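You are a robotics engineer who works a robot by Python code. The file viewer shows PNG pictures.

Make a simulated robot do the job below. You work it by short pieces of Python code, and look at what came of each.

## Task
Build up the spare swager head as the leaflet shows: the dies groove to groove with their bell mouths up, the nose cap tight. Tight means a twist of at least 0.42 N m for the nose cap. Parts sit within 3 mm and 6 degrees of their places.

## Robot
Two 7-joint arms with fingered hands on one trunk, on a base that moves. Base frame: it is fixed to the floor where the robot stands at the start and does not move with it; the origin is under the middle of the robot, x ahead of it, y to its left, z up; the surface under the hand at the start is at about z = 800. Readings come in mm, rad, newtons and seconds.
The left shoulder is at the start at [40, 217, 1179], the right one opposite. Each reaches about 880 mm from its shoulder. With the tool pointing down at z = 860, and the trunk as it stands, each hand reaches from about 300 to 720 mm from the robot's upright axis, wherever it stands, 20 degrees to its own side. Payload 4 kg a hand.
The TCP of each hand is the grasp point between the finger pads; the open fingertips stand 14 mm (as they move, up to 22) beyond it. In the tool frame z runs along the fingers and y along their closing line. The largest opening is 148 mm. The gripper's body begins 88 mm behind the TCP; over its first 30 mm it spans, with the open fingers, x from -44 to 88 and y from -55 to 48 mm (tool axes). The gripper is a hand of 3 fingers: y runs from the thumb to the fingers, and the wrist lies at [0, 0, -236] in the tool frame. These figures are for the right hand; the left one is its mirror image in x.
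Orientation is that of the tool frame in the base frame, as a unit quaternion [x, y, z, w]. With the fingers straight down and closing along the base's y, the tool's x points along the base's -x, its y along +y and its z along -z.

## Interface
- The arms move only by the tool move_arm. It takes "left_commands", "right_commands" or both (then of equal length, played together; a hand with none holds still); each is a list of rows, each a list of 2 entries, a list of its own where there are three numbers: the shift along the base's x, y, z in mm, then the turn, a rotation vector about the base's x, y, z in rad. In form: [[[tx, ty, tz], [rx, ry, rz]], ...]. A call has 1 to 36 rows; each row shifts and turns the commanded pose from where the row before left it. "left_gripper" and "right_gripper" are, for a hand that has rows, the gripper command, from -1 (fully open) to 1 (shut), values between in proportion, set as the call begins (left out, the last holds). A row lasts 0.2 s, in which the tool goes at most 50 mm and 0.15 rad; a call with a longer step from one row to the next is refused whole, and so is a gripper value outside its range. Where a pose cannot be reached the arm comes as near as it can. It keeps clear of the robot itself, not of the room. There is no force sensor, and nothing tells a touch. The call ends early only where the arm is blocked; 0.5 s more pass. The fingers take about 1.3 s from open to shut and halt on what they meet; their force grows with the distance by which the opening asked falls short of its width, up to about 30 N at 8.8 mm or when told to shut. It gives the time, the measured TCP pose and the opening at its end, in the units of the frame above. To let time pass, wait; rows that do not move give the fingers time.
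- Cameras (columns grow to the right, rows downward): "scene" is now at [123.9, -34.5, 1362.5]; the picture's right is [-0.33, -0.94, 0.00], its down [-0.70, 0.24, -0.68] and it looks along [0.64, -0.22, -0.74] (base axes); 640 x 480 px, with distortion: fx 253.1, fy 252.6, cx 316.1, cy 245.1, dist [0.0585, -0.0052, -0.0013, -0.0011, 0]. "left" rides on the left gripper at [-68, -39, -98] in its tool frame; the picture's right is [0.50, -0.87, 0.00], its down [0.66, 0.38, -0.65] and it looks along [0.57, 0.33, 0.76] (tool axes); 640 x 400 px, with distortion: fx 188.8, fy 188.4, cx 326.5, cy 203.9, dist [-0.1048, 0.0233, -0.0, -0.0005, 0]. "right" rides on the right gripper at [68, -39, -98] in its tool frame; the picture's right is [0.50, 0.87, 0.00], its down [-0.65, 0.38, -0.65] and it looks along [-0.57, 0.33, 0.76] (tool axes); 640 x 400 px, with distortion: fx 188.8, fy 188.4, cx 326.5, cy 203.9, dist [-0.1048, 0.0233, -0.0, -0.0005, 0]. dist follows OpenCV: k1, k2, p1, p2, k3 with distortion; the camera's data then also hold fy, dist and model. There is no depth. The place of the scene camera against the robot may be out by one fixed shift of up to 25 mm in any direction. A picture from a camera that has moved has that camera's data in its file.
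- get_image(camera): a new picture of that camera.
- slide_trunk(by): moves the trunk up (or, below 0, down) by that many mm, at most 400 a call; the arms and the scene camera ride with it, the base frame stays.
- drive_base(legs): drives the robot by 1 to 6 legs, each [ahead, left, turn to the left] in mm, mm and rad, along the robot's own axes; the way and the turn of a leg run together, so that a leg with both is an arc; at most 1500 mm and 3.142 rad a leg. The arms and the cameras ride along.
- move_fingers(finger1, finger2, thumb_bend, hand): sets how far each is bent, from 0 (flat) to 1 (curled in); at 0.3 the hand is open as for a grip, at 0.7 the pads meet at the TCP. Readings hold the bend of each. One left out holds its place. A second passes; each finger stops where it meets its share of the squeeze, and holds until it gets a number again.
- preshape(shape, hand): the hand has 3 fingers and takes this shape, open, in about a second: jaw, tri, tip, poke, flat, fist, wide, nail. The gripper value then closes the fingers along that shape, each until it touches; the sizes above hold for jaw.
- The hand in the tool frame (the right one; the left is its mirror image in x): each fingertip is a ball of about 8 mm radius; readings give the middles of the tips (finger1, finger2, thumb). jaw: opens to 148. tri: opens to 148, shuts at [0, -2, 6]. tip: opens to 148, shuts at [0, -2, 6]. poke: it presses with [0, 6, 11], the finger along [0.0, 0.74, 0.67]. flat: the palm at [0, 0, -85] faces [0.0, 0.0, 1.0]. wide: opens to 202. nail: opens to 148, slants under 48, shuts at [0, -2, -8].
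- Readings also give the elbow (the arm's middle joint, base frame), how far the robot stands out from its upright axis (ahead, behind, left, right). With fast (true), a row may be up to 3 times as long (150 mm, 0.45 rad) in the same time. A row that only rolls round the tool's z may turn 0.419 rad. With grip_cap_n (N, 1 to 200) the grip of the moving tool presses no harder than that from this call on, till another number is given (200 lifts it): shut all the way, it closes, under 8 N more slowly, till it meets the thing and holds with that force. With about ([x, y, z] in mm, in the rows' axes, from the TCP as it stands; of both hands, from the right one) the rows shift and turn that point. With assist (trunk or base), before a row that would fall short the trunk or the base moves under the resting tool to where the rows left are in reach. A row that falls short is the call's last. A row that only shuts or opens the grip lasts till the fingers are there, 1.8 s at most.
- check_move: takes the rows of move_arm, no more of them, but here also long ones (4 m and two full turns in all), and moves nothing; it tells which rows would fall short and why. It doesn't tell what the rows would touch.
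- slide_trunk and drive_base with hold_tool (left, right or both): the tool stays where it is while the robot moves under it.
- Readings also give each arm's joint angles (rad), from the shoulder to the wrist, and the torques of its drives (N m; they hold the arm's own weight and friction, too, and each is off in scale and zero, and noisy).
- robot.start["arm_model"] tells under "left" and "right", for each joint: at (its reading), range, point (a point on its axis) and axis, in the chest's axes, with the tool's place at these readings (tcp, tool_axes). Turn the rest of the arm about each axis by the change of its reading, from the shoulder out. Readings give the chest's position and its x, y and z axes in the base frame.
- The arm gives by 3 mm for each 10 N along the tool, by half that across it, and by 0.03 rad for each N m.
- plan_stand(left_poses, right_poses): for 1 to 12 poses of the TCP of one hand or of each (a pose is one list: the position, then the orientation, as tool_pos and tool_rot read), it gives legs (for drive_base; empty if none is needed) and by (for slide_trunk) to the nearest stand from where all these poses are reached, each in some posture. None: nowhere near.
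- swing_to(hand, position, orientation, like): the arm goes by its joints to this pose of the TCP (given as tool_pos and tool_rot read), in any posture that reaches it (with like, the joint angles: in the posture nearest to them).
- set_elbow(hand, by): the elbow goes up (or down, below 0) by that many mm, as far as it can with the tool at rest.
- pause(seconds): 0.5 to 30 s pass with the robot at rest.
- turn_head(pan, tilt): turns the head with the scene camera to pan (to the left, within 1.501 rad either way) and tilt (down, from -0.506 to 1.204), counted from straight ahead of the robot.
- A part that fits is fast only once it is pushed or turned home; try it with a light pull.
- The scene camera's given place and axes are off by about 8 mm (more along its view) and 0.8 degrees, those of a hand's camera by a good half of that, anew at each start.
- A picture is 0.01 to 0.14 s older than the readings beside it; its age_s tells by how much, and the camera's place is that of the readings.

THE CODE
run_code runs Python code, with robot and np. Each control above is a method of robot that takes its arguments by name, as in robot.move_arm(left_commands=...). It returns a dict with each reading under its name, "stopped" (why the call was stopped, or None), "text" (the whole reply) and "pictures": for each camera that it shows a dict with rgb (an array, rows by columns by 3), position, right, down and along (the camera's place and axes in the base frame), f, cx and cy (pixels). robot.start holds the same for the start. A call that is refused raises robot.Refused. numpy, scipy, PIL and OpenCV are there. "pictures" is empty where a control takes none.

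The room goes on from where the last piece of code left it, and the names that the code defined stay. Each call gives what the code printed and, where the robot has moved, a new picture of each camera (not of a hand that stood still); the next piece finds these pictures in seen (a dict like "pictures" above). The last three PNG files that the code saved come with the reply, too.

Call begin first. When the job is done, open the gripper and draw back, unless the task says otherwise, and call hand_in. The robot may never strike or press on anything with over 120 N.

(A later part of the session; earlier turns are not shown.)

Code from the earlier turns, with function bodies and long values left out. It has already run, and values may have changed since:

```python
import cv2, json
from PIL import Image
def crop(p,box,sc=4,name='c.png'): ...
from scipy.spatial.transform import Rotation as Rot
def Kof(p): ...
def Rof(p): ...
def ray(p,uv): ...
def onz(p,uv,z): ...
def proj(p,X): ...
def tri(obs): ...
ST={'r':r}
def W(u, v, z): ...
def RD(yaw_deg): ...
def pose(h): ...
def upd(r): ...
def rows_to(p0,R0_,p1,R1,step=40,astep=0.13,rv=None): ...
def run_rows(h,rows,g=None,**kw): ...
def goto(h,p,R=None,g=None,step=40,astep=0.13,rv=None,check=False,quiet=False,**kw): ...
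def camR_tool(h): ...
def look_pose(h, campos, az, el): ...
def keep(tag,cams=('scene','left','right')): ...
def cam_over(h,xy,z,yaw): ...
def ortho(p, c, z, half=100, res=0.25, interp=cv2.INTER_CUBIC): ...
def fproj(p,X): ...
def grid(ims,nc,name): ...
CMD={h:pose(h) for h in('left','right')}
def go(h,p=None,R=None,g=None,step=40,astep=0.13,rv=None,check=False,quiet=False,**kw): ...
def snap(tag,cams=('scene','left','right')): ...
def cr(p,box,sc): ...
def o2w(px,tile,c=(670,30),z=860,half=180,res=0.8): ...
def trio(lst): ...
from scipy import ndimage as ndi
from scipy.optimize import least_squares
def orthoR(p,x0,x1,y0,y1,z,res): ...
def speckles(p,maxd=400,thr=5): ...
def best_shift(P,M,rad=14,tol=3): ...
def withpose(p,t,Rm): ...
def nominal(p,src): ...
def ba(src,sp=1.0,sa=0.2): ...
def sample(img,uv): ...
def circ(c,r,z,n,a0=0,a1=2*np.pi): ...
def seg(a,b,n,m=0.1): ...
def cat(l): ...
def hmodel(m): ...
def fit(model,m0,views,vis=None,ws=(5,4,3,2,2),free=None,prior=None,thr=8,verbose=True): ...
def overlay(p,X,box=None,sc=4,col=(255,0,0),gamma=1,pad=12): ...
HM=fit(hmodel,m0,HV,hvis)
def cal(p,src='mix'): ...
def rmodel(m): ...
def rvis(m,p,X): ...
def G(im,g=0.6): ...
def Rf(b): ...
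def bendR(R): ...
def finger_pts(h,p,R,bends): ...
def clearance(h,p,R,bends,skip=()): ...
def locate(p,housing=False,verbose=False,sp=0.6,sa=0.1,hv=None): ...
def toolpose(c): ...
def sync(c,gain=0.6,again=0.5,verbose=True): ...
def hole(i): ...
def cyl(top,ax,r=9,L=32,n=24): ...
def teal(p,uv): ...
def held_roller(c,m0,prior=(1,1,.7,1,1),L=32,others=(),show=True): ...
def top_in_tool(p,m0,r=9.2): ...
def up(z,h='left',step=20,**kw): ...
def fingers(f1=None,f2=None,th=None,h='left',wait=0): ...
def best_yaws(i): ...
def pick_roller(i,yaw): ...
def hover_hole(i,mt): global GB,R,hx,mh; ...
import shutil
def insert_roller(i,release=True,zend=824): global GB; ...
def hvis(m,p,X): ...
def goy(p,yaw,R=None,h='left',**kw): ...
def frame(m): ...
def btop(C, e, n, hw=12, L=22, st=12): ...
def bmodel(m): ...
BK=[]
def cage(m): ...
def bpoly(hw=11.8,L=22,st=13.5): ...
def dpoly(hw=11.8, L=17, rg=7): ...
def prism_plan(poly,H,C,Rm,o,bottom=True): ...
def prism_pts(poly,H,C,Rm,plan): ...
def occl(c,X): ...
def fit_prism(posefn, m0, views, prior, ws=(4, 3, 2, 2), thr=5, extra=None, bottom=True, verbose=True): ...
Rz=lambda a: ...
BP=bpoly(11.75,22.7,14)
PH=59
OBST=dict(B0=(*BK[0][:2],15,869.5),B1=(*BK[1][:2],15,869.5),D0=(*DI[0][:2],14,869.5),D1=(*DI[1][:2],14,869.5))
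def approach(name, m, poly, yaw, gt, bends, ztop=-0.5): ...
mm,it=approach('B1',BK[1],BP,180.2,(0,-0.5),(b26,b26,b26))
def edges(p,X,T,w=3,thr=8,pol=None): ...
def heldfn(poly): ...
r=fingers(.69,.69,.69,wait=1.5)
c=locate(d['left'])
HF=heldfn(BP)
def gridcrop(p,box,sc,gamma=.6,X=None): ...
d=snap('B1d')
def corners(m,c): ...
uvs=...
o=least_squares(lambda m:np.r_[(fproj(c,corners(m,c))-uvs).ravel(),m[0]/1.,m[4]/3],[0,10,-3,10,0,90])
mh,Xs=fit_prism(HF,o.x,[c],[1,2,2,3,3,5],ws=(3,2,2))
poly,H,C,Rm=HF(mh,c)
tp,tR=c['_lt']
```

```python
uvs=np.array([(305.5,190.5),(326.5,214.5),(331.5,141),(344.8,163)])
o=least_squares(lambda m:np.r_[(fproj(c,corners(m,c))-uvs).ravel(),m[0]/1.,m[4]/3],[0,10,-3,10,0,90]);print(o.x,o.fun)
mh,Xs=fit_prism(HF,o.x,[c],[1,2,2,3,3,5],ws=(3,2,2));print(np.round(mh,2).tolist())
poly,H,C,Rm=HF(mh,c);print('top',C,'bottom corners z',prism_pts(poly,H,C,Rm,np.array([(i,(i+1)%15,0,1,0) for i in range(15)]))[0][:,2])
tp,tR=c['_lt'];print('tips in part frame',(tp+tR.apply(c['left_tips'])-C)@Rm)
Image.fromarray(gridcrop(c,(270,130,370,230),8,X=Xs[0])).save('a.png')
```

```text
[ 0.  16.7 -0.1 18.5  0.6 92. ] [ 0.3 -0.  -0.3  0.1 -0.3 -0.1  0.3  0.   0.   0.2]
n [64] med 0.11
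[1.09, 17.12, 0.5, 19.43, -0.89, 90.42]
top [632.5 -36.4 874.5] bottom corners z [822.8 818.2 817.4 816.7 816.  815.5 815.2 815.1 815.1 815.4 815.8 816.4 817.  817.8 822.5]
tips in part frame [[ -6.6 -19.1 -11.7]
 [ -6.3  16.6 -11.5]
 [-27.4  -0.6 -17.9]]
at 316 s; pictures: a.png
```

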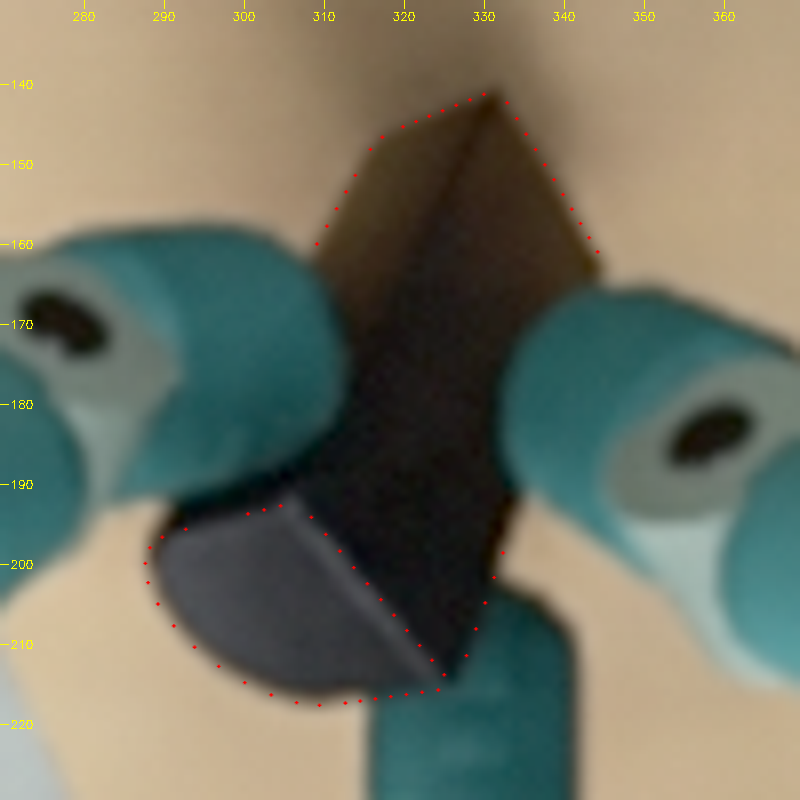

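```python
sync(c,0.8)
p0=CMD['left'][0].copy();yv=CMD['left'][1].apply([0,1,0]);yv[2]=0
go('left',p0+[0,0,-6.2],step=2,quiet=True)
ims=[]
def look_held(tag,m0,HF,prior=[1,3,2,6,3,5],ws=(5,3,2,2)):
    d=snap(tag,['left']);c=locate(d['left']);c['_lt']=toolpose(c)
    m,Xs=fit_prism(HF,m0,[c],prior,ws=ws);poly,H,C,Rm=HF(m,c)
    print(np.round(m,2).tolist(),'top',C,'low z',prism_pts(poly,H,C,Rm,np.array([(i,(i+1)%len(poly[0]),0,1,0) for i in range(len(poly[0]))]))[0][:,2].min().round(1),c['left_tips'].tolist())
    return m,c,Xs[0]
mh,c,X=look_held('B1e',mh,HF);ims.append(gridcrop(c,(270,130,370,230),4,X=X))
for th in (-7.5,-14):
    a=np.radians(th);go('left',p0+[0,0,-6.2]+yv*50.65*(np.sin(a)-np.sin(np.radians(-1.2)))+[0,0,50.65*(np.cos(a)-1)],step=2,quiet=True)
    g=mh.copy();g[3]-=6.3;g[1]-=1.3
    mh,c,X=look_held('B1f',g,HF);ims.append(gridcrop(c,(270,130,370,230),4,X=X))
grid(ims,3,'a.png')
```

```text
true-cmd [-0.3  0.2 -0.3] [0.08, 0.1, -0.05]
n [62] med 0.13
[1.28, 17.65, 1.13, 20.27, -0.76, 90.37] top [632.9 -37.4 868.5] low z 809.2 [[-18.2, 7.2, 9.1], [17.5, 7.2, 9.5], [0.7, -10.9, 6.4]]
n [64] med 0.1
[1.27, 17.18, 0.51, 18.24, -0.66, 90.63] top [632.7 -31.  868. ] low z 808.5 [[-18.2, 7.2, 9.1], [17.5, 7.2, 9.5], [0.7, -10.9, 6.4]]
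n [59] med 0.15
[1.32, 16.64, -0.23, 12.71, -0.09, 91.59] top [631.9 -25.5 868.1] low z 808.1 [[-18.2, 7.2, 9.1], [17.5, 7.2, 9.5], [0.7, -10.9, 6.4]]
at 319 s; pictures: scene, left, a.png
```

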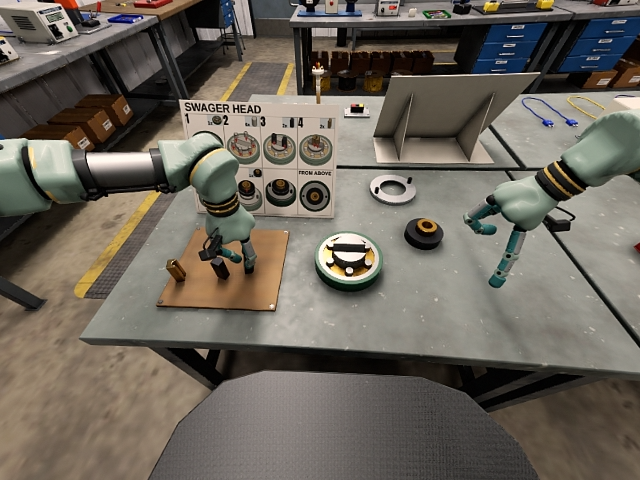

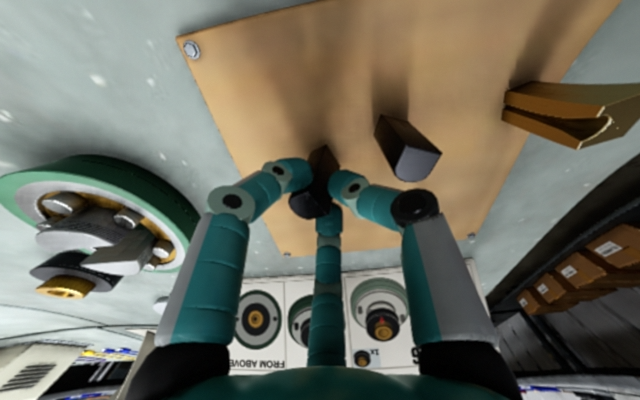

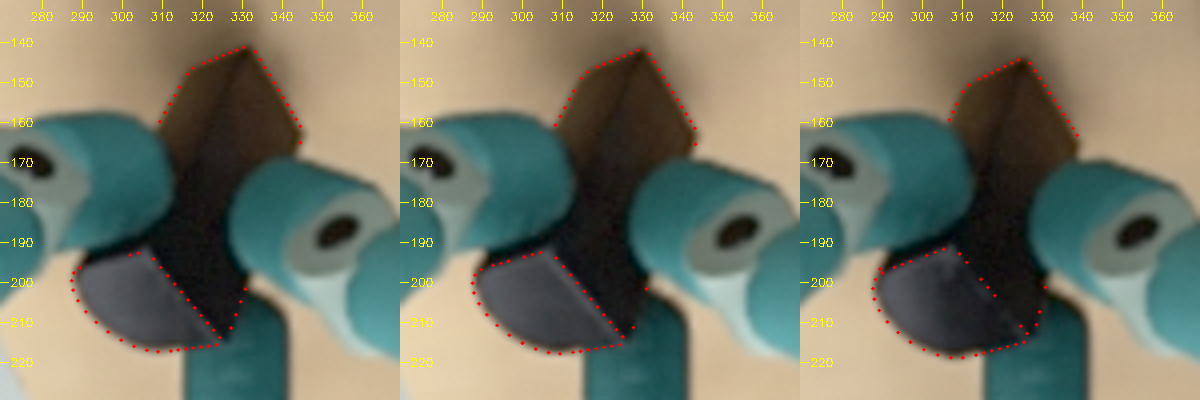

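```python
go('left',CMD['left'][0]+[0,0,8],step=2,quiet=True)
go('left',CMD['left'][0]+[45,-35,0],step=6,quiet=True)
g=mh.copy();g[3]+=3
mh,c,X=look_held('B1g',g,HF,ws=(6,4,2,2));sync(c,.8)
poly,H,C,Rm=HF(mh,c);tp,tR=c['_lt'];print('tips in part frame',(tp+tR.apply(c['left_tips'])-C)@Rm)
Image.fromarray(gridcrop(c,(270,130,370,230),6,X=X)).save('a.png')
```

```text
n [61] med 0.13
[1.41, 17.12, 0.85, 16.6, -0.67, 91.0] top [677.7 -60.6 874.4] low z 814.6 [[-18.2, 7.2, 9.1], [17.5, 7.2, 9.5], [0.7, -10.9, 6.4]]
true-cmd [-0.1 -0.4 -0.1] [-0.02, -0.27, 0.04]
tips in part frame [[ -7.5 -19.4 -11. ]
 [ -6.8  16.3 -10.9]
 [-25.3  -0.2 -13.3]]
at 322 s; pictures: scene, left, a.png
```

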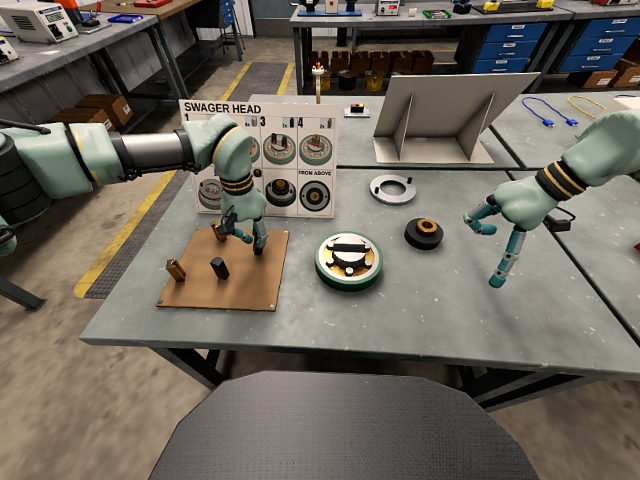

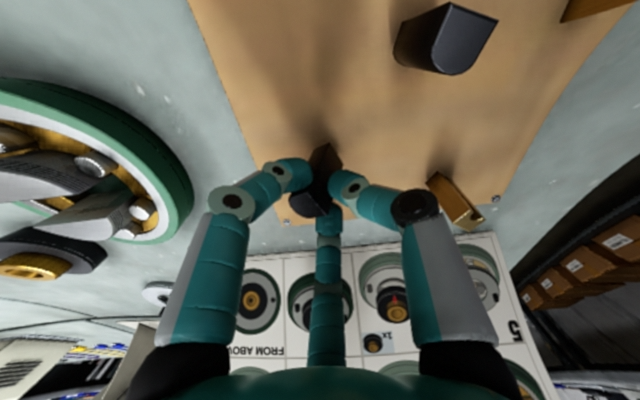

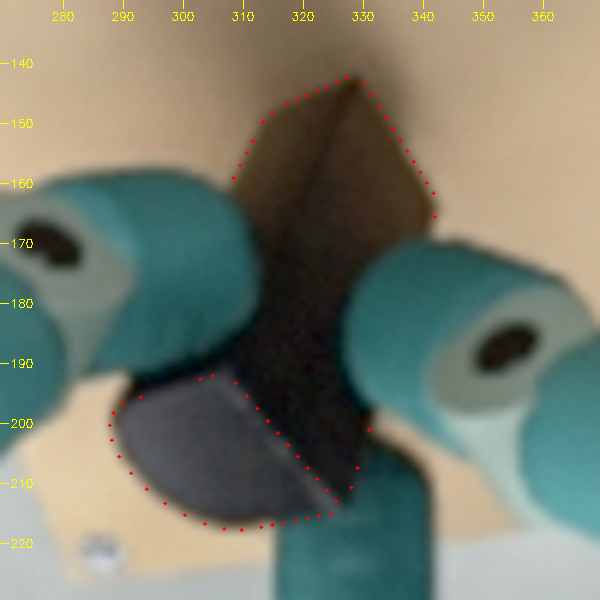

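```python
p0=CMD['left'][0].copy()+[0,0,-6.8];a0=np.radians(-4.5)
go('left',p0,step=2,quiet=True)
ims=[]
for th in (-10,-16,-21):
    a=np.radians(th);go('left',p0+yv*51.4*(np.sin(a)-np.sin(a0))+[0,0,51.4*(np.cos(a)-np.cos(a0))],step=2,quiet=True)
    g=mh.copy();g[3]-=5;g[1]-=1
    mh,c,X=look_held('B1f',g,HF);ims.append(gridcrop(c,(270,130,370,230),4,X=X))
grid(ims,3,'a.png')
```

```text
n [59] med 0.09
[1.37, 16.6, -0.09, 12.04, -0.14, 90.7] top [678.  -55.9 868.1] low z 808.0 [[-18.2, 7.2, 9.1], [17.5, 7.2, 9.5], [0.7, -10.9, 6.4]]
n [52] med 0.14
[1.07, 15.14, -1.17, 5.36, -0.1, 90.98] top [678.1 -48.4 868.4] low z 808.6 [[-18.2, 7.2, 9.1], [17.5, 7.2, 9.5], [0.7, -10.9, 6.4]]
n [47] med 0.23
[-4.58, 9.34, -8.19, -2.67, 3.51, 91.77] top [672.3 -38.3 874.3] low z 814.2 [[-18.2, 7.2, 9.1], [17.5, 7.2, 9.5], [0.7, -10.9, 6.4]]
at 327 s; pictures: scene, left, a.png
```

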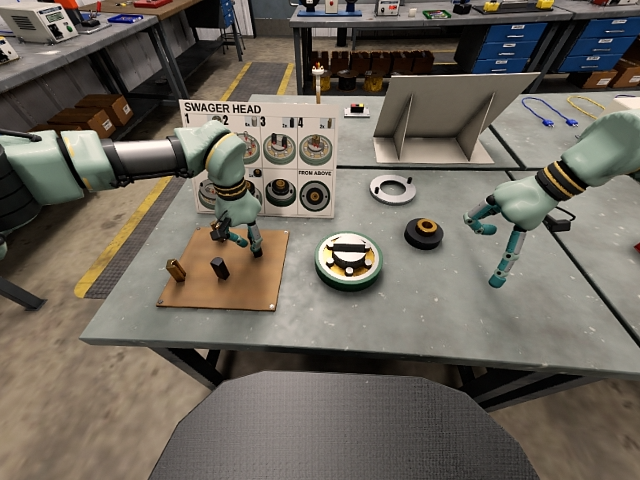

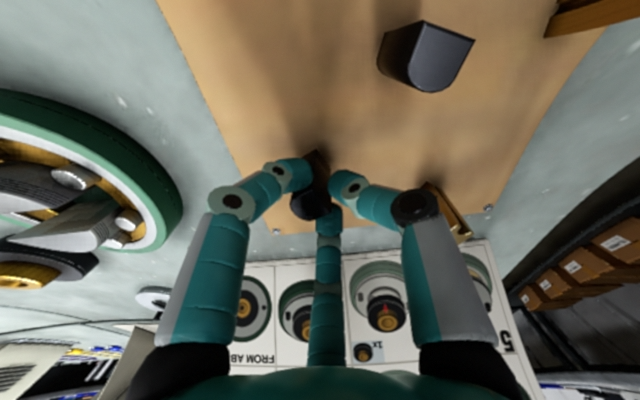

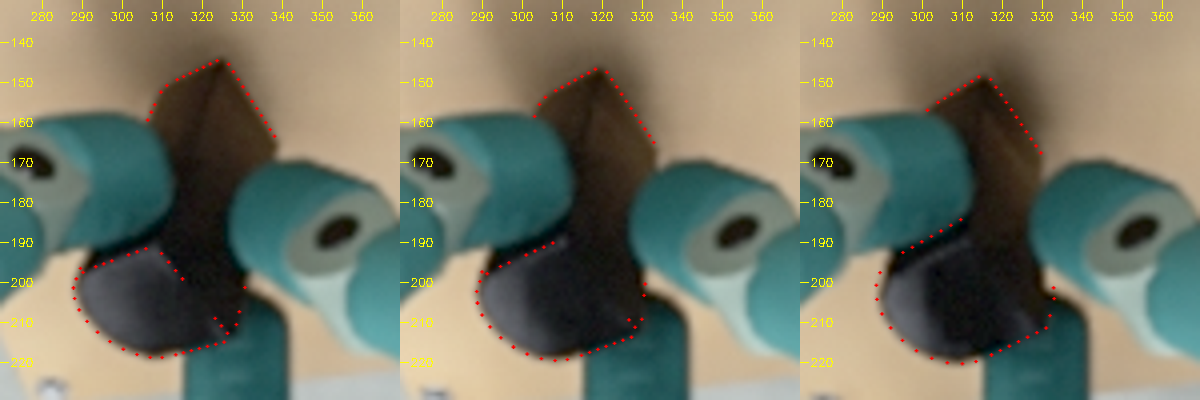

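```python
r=fingers(.57,.57,.57,wait=0.8);print(r['left_fingertips'])
d=snap('B1h',['left']);c=locate(d['left']);sync(c)
m,Xs=fit_prism(lambda m,c:(BP,PH,m[:3],Rz(m[3])),[677.5,-43.5,868.5,-89],[c],[3,3,.05,4],ws=(5,3,2,2));print(m)
up(905,step=10)
d=snap('B1i',['left']);c2=locate(d['left']);sync(c2)
m,Xs=fit_prism(lambda m,c:(BP,PH,m[:3],Rz(m[3])),m,[c,c2],[3,3,.3,4],ws=(3,2,2));print(m)
BK[1][:4]=m
grid([overlay(c,Xs[0],sc=500,pad=30,gamma=.7),overlay(c2,Xs[1],sc=500,pad=30,gamma=.7)],2,'a.png')
```

```text
[[-29.3, 16.4, 6.0], [28.6, 16.6, 6.1], [-0.5, -34.3, 6.1]]
true-cmd [1.  0.3 0.8] [-0.06, -0.2, 0.06]
n [87] med 0.14
[678.  -42.6 868.5 -89.3]
true-cmd [ 0.1 -0.6 -1.2] [-0.13, -0.09, -0.16]
n [87, 92] med 0.15
[678.2 -42.8 868.3 -89.2]
at 330 s; pictures: scene, left, a.png
```

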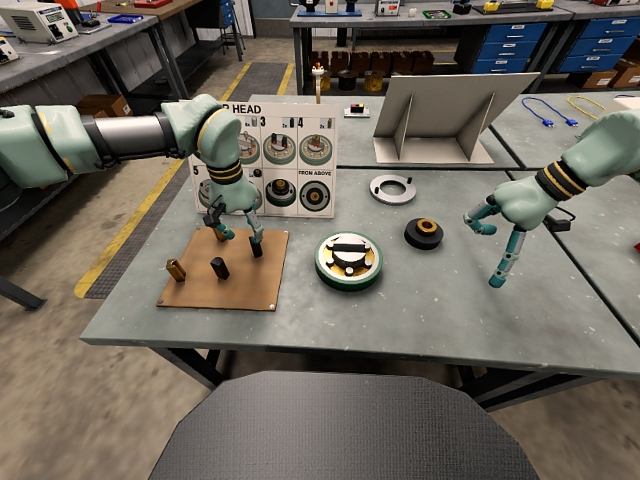

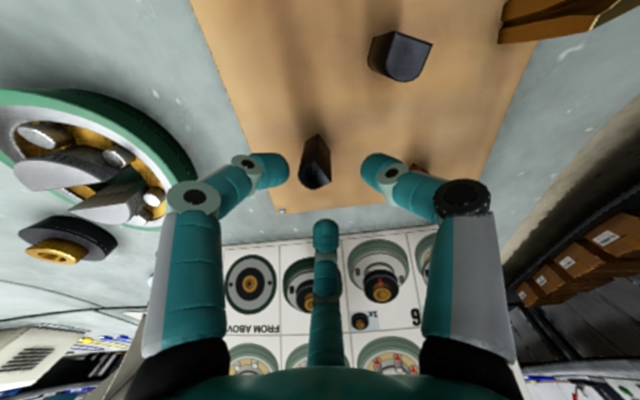

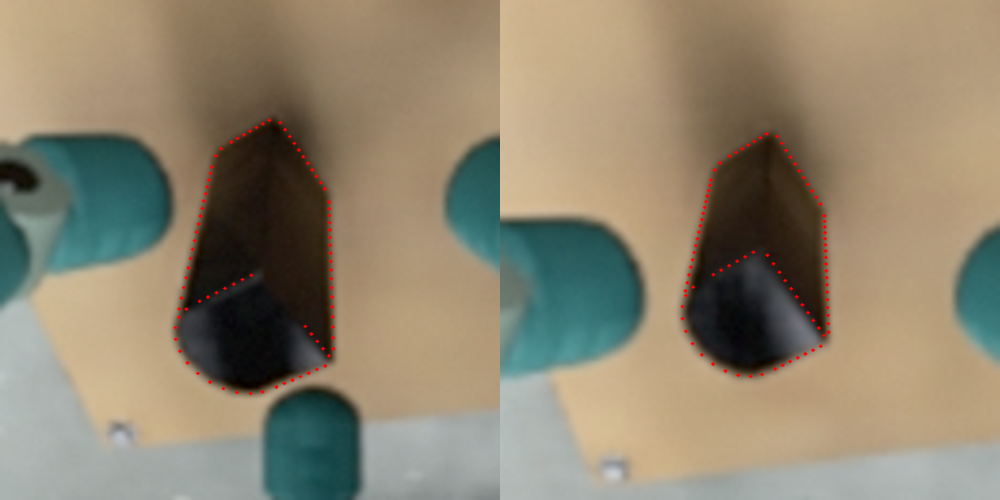

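```python
OBST['B1']=(*BK[1][:2],15,869.5)
b29=bendR(29)
mm,it=approach('B1',BK[1],BP,180.8,(0,12.2),(b29,b29,.3),ztop=0.5)
shutil.copy('a.png','b.png')
r=fingers(.69,.69,wait=1.8);print(r['left_fingertips'])
mh,c,X=look_held('B1j',[it[0],it[1]-3,it[2],-3,0,90],HF,prior=[1,3,.5,4,1,2],ws=(3,2,2))
poly,H,C,Rm=HF(mh,c);tp,tR=c['_lt'];print('tips in part frame',(tp+tR.apply(c['left_tips'])-C)@Rm)
Image.fromarray(gridcrop(c,(270,130,370,230),6,X=X)).save('a.png')
```

```text
clearance (14.86955672536903, 'B0')
true-cmd [0.2 0.2 0.4] [0.02, -0.07, -0.1]
n [81] med 0.17
delta [-0.2 -0.  -0.  -0.1]
true-cmd [-1.   0.4 -0. ] [0.18, -0.06, -0.05]
n [80] med 0.19
delta [ 0.  -0.1  0.   0.1] in tool [ 1.  12.7  0.4] [[-26.2, 15.1, 6.5], [27.6, 14.9, 5.7], [0.9, -88.0, 4.3]]
[[-18.5, 9.9, 9.5], [17.9, 9.0, 8.8], [0.9, -88.0, 4.3]]
n [74] med 0.29
[2.11, 11.59, 1.44, -0.63, -0.72, 91.4] top [679.2 -41.7 867.6] low z 808.4 [[-18.5, 9.9, 9.5], [17.9, 9.0, 8.8], [0.9, -88.0, 4.3]]
tips in part frame [[ -2.3 -20.5  -8.3]
 [ -2.3  15.9  -7.1]
 [-99.6   1.3  -1.8]]
at 339 s; pictures: scene, left, b.png, a.png
```

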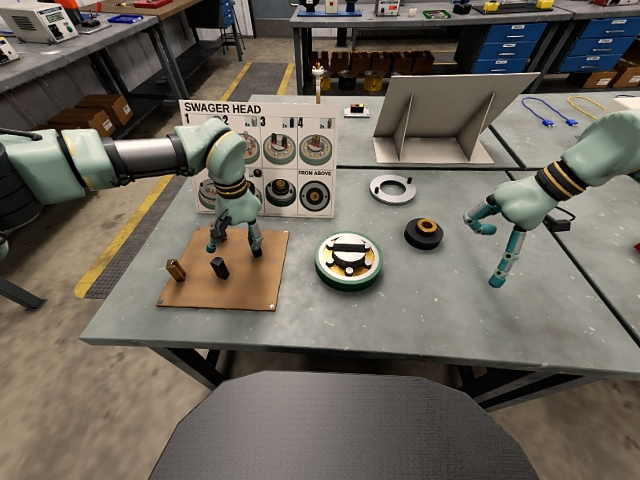

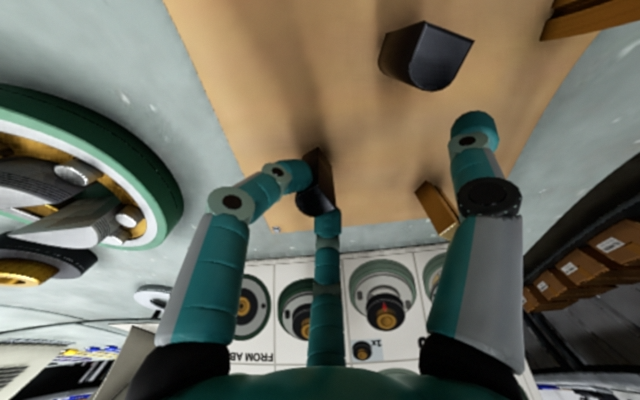

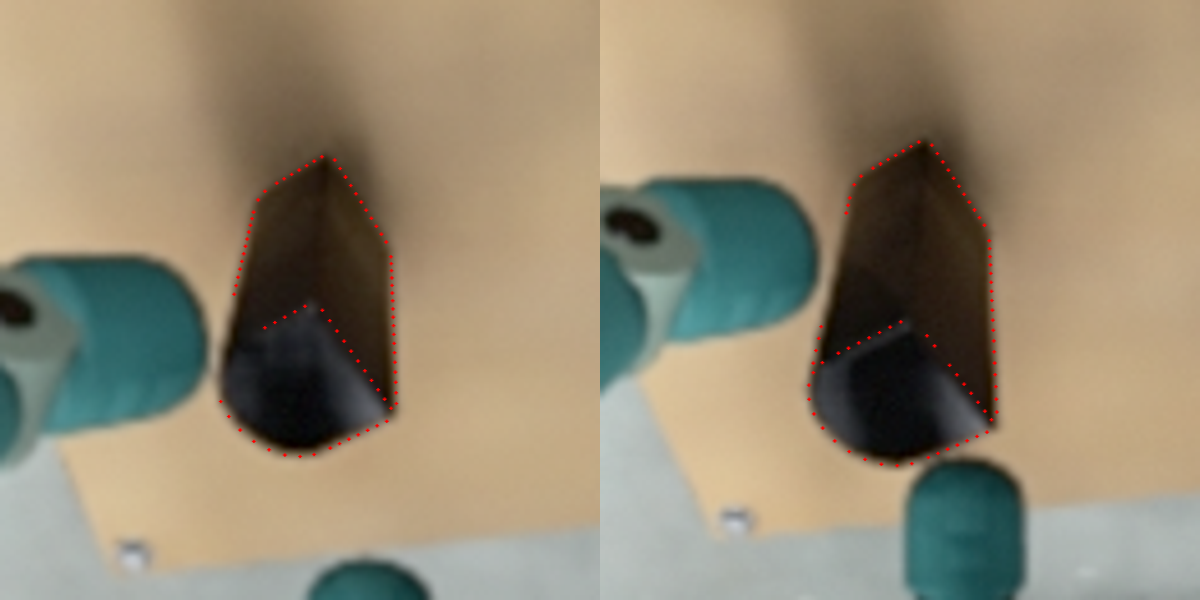

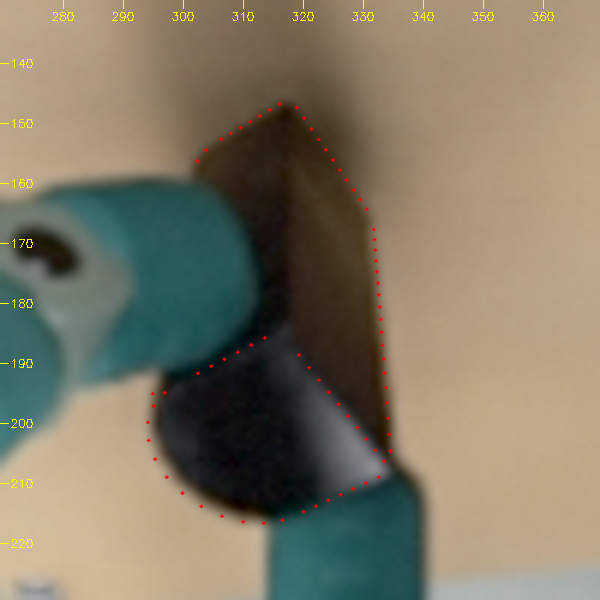

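```python
go('left',CMD['left'][0]+yv*1.2,quiet=True)
go('left',CMD['left'][0]+[0,0,10],step=2.5,quiet=True)
mh,c,X=look_held('B1k',[1,11,0,0,0,90],HF,prior=[1,3,.2,4,1,2],ws=(3,2,2))
Image.fromarray(gridcrop(c,(270,130,370,230),6,X=X)).save('a.png')
ev=np.array([np.cos(np.radians(HM[13])),np.sin(np.radians(HM[13])),0]);nv=np.array([-ev[1],ev[0],0]);HC=np.r_[HM[:2],0]
OBSV=look_pose('right',HC-235*ev+[0,0,945],68.5,-5)
print(OBSV[0]);go('right',*OBSV,check=True)
```

```text
n [70] med 0.21
[1.86, 11.01, 1.96, 0.27, -0.05, 89.61] top [679.9 -42.8 877.3] low z 818.2 [[-18.7, 8.2, 8.7], [17.9, 9.0, 8.8], [0.9, -88.0, 4.3]]
[ 538.3 -360.5  929.2]
every row is in reach
right fingertips at the last pose, as now bent (base frame): [[437.0, -366.0, 898.0], [518.0, -403.0, 948.0], [605.0, -436.0, 898.0]]
at 341 s; pictures: scene, left, a.png
```

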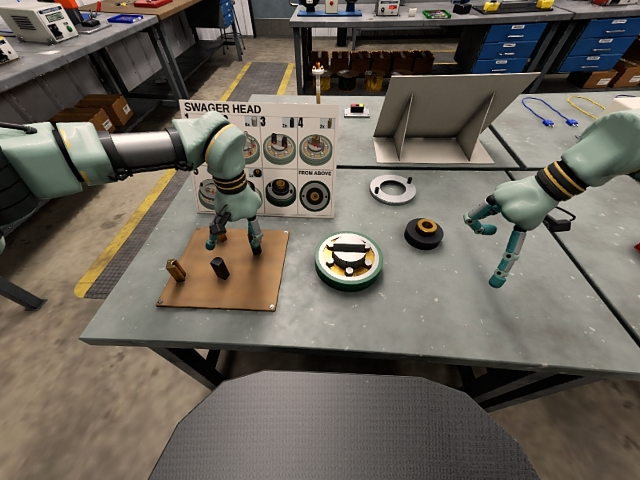

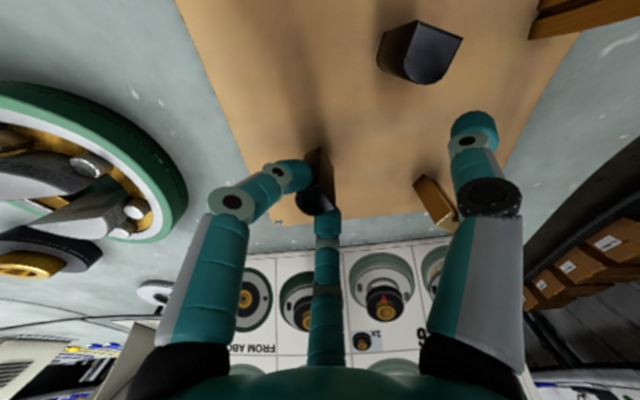

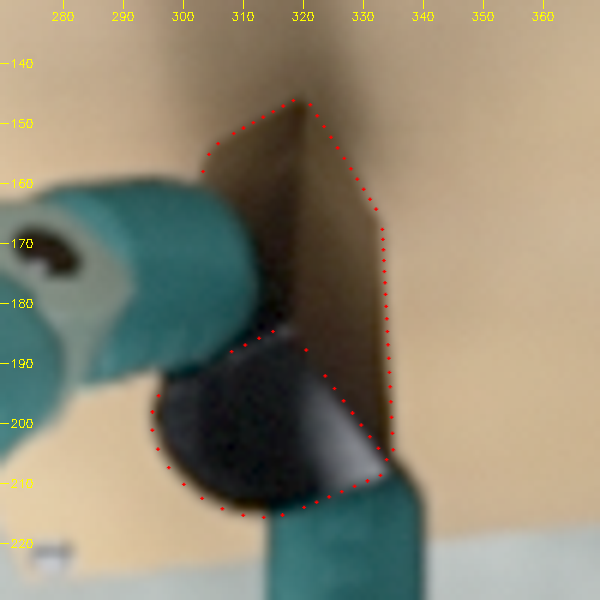

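```python
def rob(r,c): return np.sign(r)*c*np.sqrt(np.log1p((r/c)**2))
def fit_prism(posefn,m0,views,prior,ws=(4,3,2,2),thr=5,extra=None,bottom=True,verbose=True):
    m0=np.array(m0,float);m=m0.copy()
    for w in ws:
        ms=[]
        for c in views:
            g=posefn(m,c);plan=prism_plan(*g,c['position'],bottom);X,T=prism_pts(*g,plan)
            uv,n,ok=edges(c,X,T,w,thr);ok&=~occl(c,X)
            if extra is not None: ok&=extra(c,X)
            ms.append((plan[ok],uv[ok],n[ok]))
        def f(x):
            return np.concatenate([rob(((fproj(c,prism_pts(*posefn(x,c),pl)[0])-uv)*n).sum(1),0.2*w) for c,(pl,uv,n) in zip(views,ms) if len(pl)]+[0.6*(x-m0)/np.array(prior)])
        o=least_squares(f,m);m=o.x
    if verbose:print('n',[len(a[0]) for a in ms],'med',np.round(np.median(np.abs(o.fun)),2))
    return m,[prism_pts(*posefn(m,c),a[0])[0] for c,a in zip(views,ms)]
def part_pose_to_tool(mh,top,az,tilt_fix=True):
    # tool pose that puts the held part's top centre at top, upright, its +x along azimuth az
    Rt=Rot.from_rotvec(np.radians([mh[3],mh[4],0]) if tilt_fix else np.radians([0,mh[4],0])).as_matrix()@RD(0).as_matrix().T@Rz(mh[5])
    R=Rot.from_matrix(Rz(az)@Rt.T);return np.array(top)-R.apply(mh[:3]),R
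def spin_vis(c,X):
    # False where the spindle halves or the cage hide the point
    o=c['position'];v=np.ones(len(X),bool)
    for f in np.linspace(0.004,0.45,60):
        Y=X+(o-X)*f;d=Y-HC
        v&=~((np.hypot(d[:,0],d[:,1])<41)&(np.abs(d@nv)>12.6)&(Y[:,2]<866.5))
        v&=~((np.hypot(d[:,0],d[:,1])>41)&(np.hypot(d[:,0],d[:,1])<84)&(Y[:,2]<838))
        for (C_,hl,zt_) in PLACED: v&=~((np.abs((Y-C_)@ev)<hl+.5)&(np.abs(d@nv)<12.6)&(Y[:,2]<zt_+.5))
    return v
PLACED=[]
def hv_occ(c,X):
    v=~occl(c,X)
    if HELD is not None:
        C,Hh=HELD;o=c['position']
        for z in np.linspace(0,Hh,10):
            F=C-[0,0,z]-o;V=X-o;D=np.linalg.norm(V,axis=1);al=V@F/D;v&=~((F@F-al**2<18**2)&(al<D+5))
    for (C_,hl,zt_) in PLACED:
        o=c['position']
        for f in np.linspace(0.0,0.4,50):
            Y=X+(o-X)*f;v&=~((np.abs((Y-C_)@ev)<hl+1)&(np.abs((Y-HC)@nv)<15)&(Y[:,2]<zt_+1))
    return v
def both(tag,mh,HF,prior=[1.5,2,.7,2,1,2],ws=(3,2,2),show=True):
    global HELD
    d=snap(tag,['left','right']);HELD=(CMD['left'][0]+CMD['left'][1].apply(mh[:3]),60)
    cl=locate(d['left'],True,hv=hv_occ);crr=locate(d['right'],True,hv=hv_occ)
    cl['_lt']=crr['_lt']=toolpose(cl)
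    m,Xs=fit_prism(HF,mh,[cl,crr],prior,ws=ws,extra=spin_vis)
    poly,H,C,Rm=HF(m,cl);B=C-H*Rm[:,2];f=lambda P:np.round([(P-HC)@ev,(P-HC)@nv,P[2]],2).tolist()
    print('held',np.round(m,2).tolist(),'top(e,n,z)',f(C),'bottom',f(B),'az %.1f'%np.degrees(np.arctan2(Rm[1,0],Rm[0,0])),cl['left_tips'][:2].tolist())
    if show:
        Xa=np.vstack([C+[0,0,0],B,HC+[0,0,850]])
        def box(c):
            uv=fproj(c,Xa);ce=(uv.min(0)+uv.max(0))/2;return (int(ce[0]-55),int(ce[1]-55),int(ce[0]-55)+110,int(ce[1]-55)+110)
        grid([overlay(cl,Xs[0],box(cl),6,gamma=.7),overlay(crr,Xs[1] if len(Xs[1]) else Xa,box(crr),6,gamma=.7)[::-1,::-1]],2,'a.png')
    return m,cl,crr
mh,Xs=fit_prism(HF,[0.8,10.5,0.4,0,0,90],[c],[1,3,.4,4,1,2],ws=(3,2,2));print(mh)
up(950,step=15)
go('right',*OBSV)
p,R=part_pose_to_tool(mh,HC+27*ev+[0,0,950],68.53,False)
goy(p,-21.5,R=R,step=20,astep=0.1)
p,R=part_pose_to_tool(mh,HC+27*ev+[0,0,932],68.53,False)
go('left',p,R,step=6)
upd(robot.pause(seconds=1))
mh,cl,crr=both('B1m',mh,HF);sync(cl,.8)
```

```text
n [72] med 0.22
[ 0.7 10.2  0.6 -0.1  0.5 88.4]
right at [ 534.2 -359.2  928.5] err [-4.1  1.3 -0.7] ang [ 0.2  0.1 -0.1] w 168.0 q7 0.726
left at [ 586.3 -246.1  950.4] err [ 0.8 -3.9 -0.2] ang [0.1 0.1 0. ] w 83.3 q7 -0.867
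left at [ 586.5 -246.5  932.6] err [ 1.  -4.3 -0. ] ang [0.1 0.  0.2] w 83.3 q7 -0.846
n [71, 39] med 0.28
held [0.31, 9.87, 0.23, 0.16, 0.54, 87.59] top(e,n,z) [25.18, -3.22, 931.4] bottom [25.14, -3.0, 872.4] az 67.9 [[-18.7, 8.2, 8.7], [17.9, 9.0, 8.8]]
true-cmd [ 2.1 -2.5 -1. ] [0.19, 0.13, 0.15]
at 355 s; pictures: scene, right, left, a.png
```

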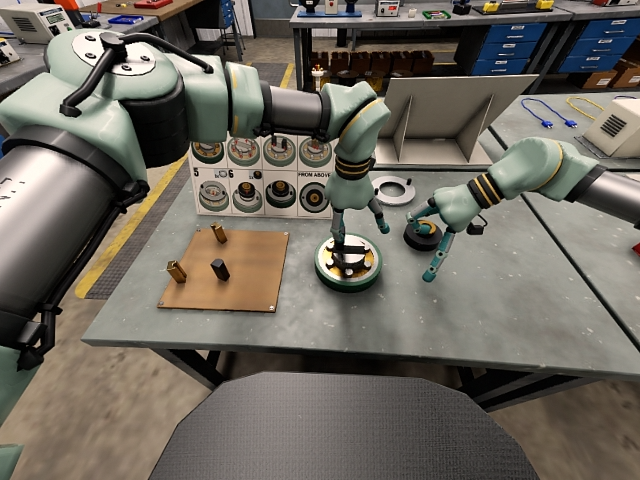

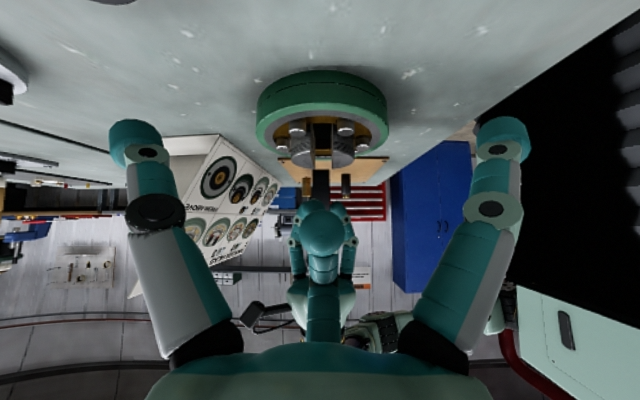

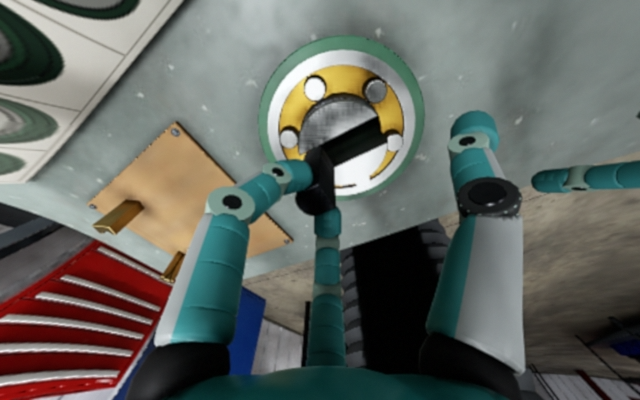

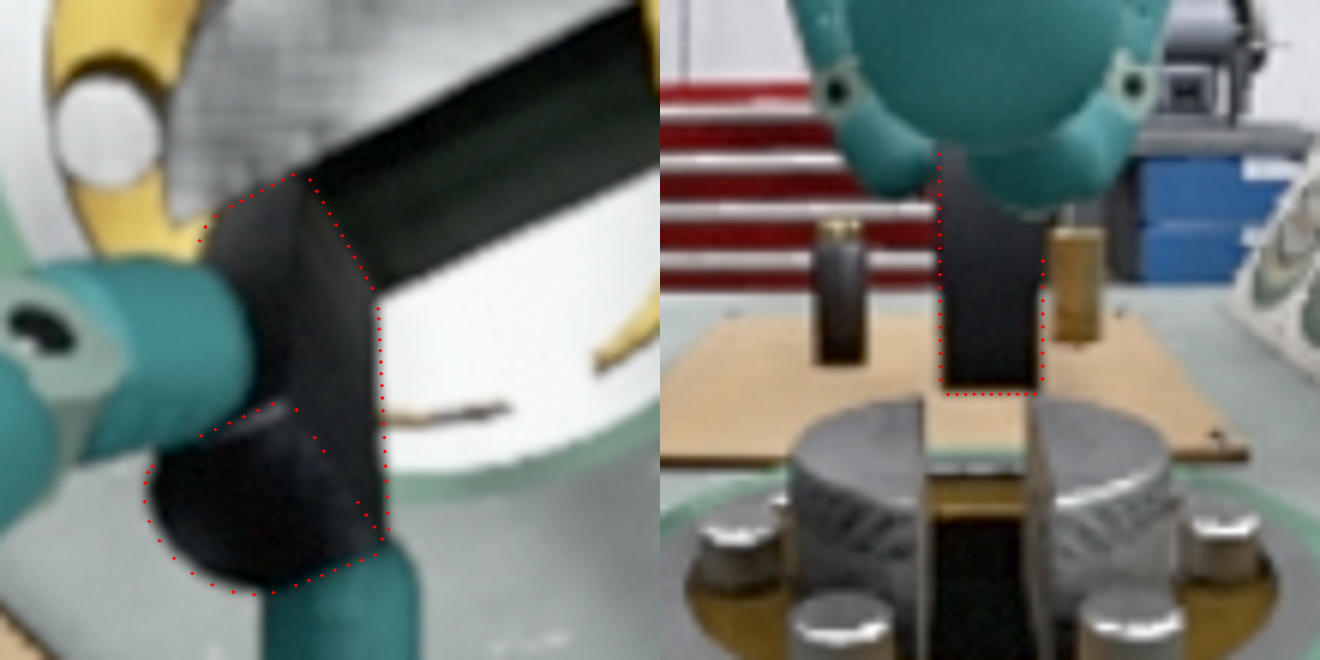

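```python
mh[5]=88.8
def move_part(e_,n_,ztop,az,step=4,mh_=None):
    p,R=part_pose_to_tool(mh if mh_ is None else mh_,HC+e_*ev+n_*nv+[0,0,ztop],az,False)
    return go('left',p,R,step=step,quiet=True)
move_part(27,0,929,68.53)
m2,cl,crr=both('B1n',mh,HF,prior=[1,1,.5,1.5,.7,1]);sync(cl,.8)
```

```text
n [67, 44] med 0.24
held [0.6, 10.09, 0.43, -0.33, 0.7, 88.19] top(e,n,z) [26.81, -0.57, 928.68] bottom [27.33, -0.61, 869.69] az 68.0 [[-18.7, 8.2, 8.7], [17.9, 9.0, 8.8]]
true-cmd [ 0.7 -0.7 -0.1] [0.1, -0.26, 0.05]
at 355 s; pictures: scene, a.png
```

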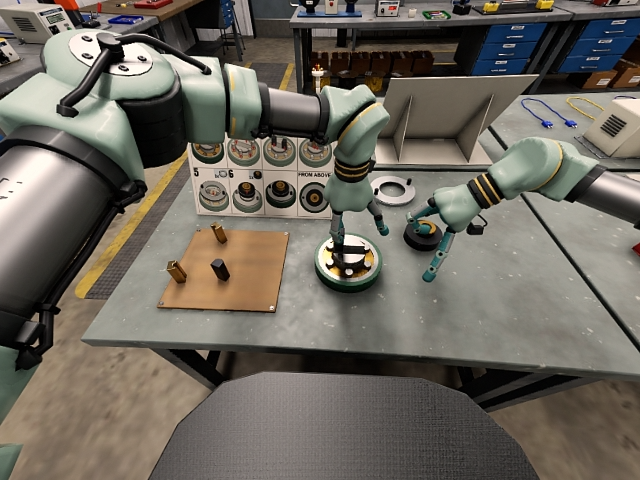

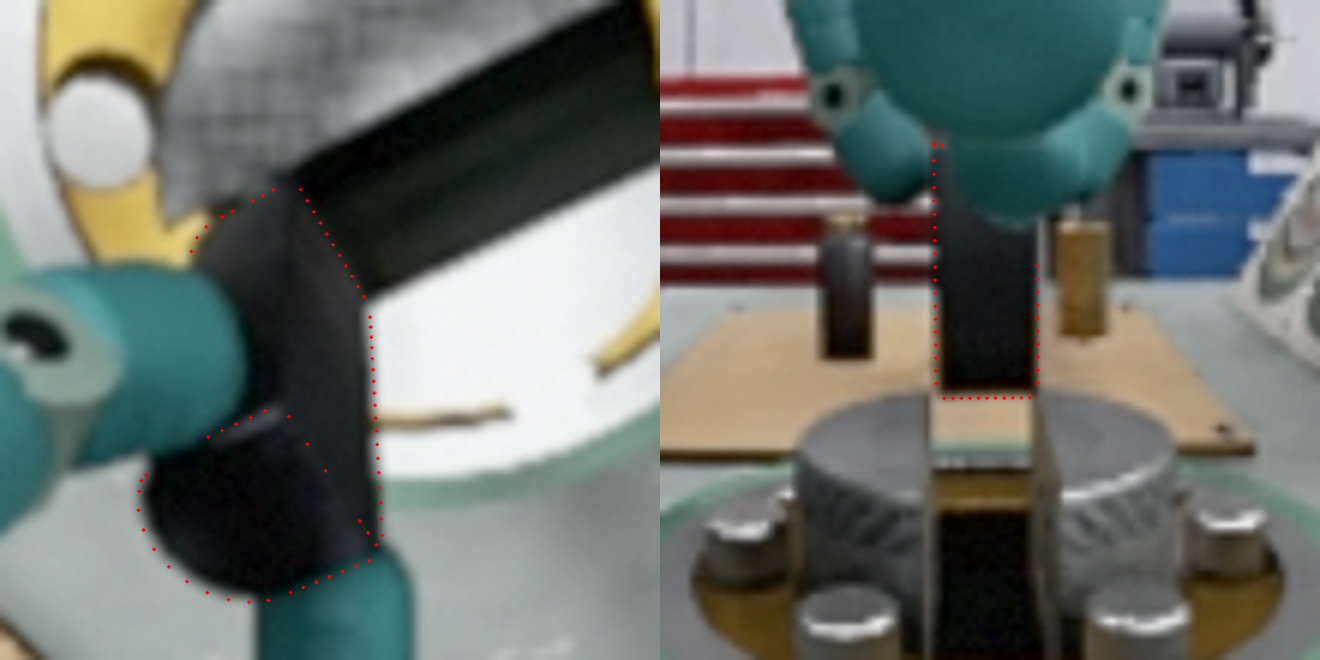

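```python
mh=(mh+m2)/2;mh[5]=88.8
for zt_ in (918,903,890):
    move_part(27.5,0,zt_,68.53)
    m2,cl,crr=both('B1o',mh,HF,prior=[1,1,.7,1.5,.7,1]);sync(cl,.4)
    if np.linalg.norm(m2[:3]-mh[:3])>1.6 or toolpose(cl)[0][2]-CMD['left'][0][2]>1.5: print('HOLD');break
```

```text
n [59, 41] med 0.2
held [0.64, 10.09, 0.75, 0.34, 0.7, 88.17] top(e,n,z) [28.19, -0.23, 917.59] bottom [28.01, -0.31, 858.59] az 68.0 [[-18.7, 8.2, 8.7], [17.9, 9.0, 8.8]]
true-cmd [ 0.6  0.4 -0. ] [0.1, -0.21, 0.06]
n [45, 27] med 0.21
held [1.07, 10.38, 1.38, 0.82, 0.98, 88.42] top(e,n,z) [27.75, 0.23, 901.35] bottom [27.08, 0.48, 842.36] az 68.2 [[-18.7, 8.2, 8.7], [17.9, 9.0, 8.8]]
true-cmd [ 0.3 -0.3 -0.6] [0.13, -0.16, 0.08]
n [39, 21] med 0.17
held [0.71, 10.23, 1.24, 0.93, 0.43, 88.37] top(e,n,z) [27.98, 0.88, 888.71] bottom [26.71, 0.54, 829.73] az 68.1 [[-18.7, 8.2, 8.7], [17.9, 9.0, 8.8]]
true-cmd [-0.5  0.5 -0.3] [-0.33, 0.0, 0.05]
at 359 s; pictures: scene, left, a.png
```

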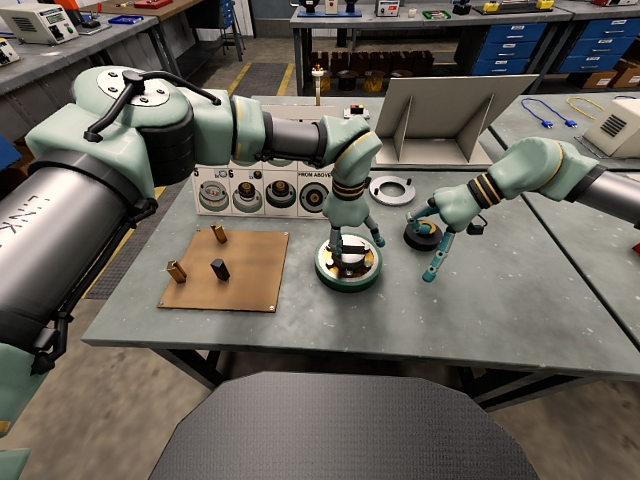

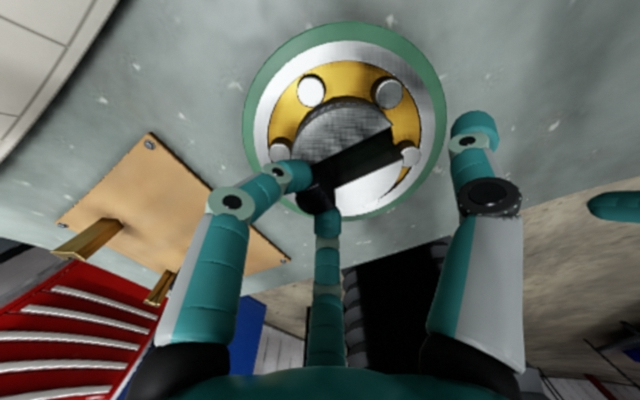

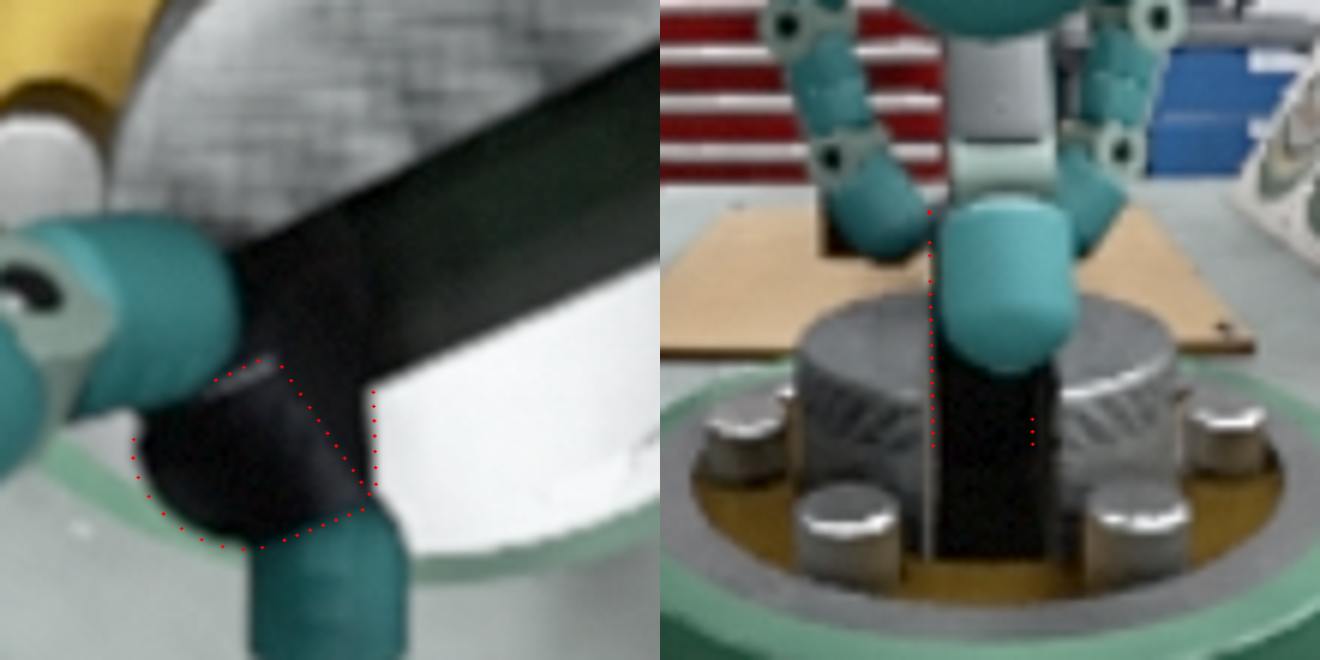

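```python
move_part(29.6,-0.3,889,68.53,step=2)
move_part(29.6,-0.3,883.5,68.53,step=2)
m2,cl,crr=both('B1p',mh,HF,prior=[1,1,.7,1.5,.7,1],show=False)
r=fingers(.585,.585,wait=1);print(r['left_fingertips'])
up(925,step=10)
HELD=None
d=snap('B1q',['left','right']);cl=locate(d['left'],True,hv=hv_occ);crr=locate(d['right'],True,hv=hv_occ);sync(cl)
def worldfn(poly):
    def fn(m,c):
        return poly,PH,HC+m[0]*ev+m[1]*nv+[0,0,m[2]],Rot.from_rotvec(np.radians(m[4])*nv).as_matrix()@Rz(m[3])
    return fn
m,Xs=fit_prism(worldfn(BP),[29.7,0,874,68.5,0],[cl,crr],[2,1,2,2,1],extra=spin_vis);print(np.round(m,2).tolist())
grid([overlay(cl,Xs[0],sc=600,pad=30,gamma=.6),overlay(crr,Xs[1],sc=600,pad=25,gamma=.6)[::-1,::-1]],2,'a.png')
```

```text
n [38, 25] med 0.19
held [0.99, 10.23, 2.12, 0.65, 0.89, 88.12] top(e,n,z) [29.55, 0.42, 882.29] bottom [28.61, 0.65, 823.3] az 67.9 [[-18.7, 8.2, 8.7], [17.9, 9.0, 8.8]]
[[-25.6, 14.9, 6.2], [26.4, 14.8, 6.6], [0.9, -88.0, 4.3]]
true-cmd [-0.3 -0.   0.3] [-0.27, 0.04, 0.07]
n [46, 65] med 0.3
[28.7, -0.1, 874.4, 68.07, -0.27]
at 365 s; pictures: scene, left, a.png
```

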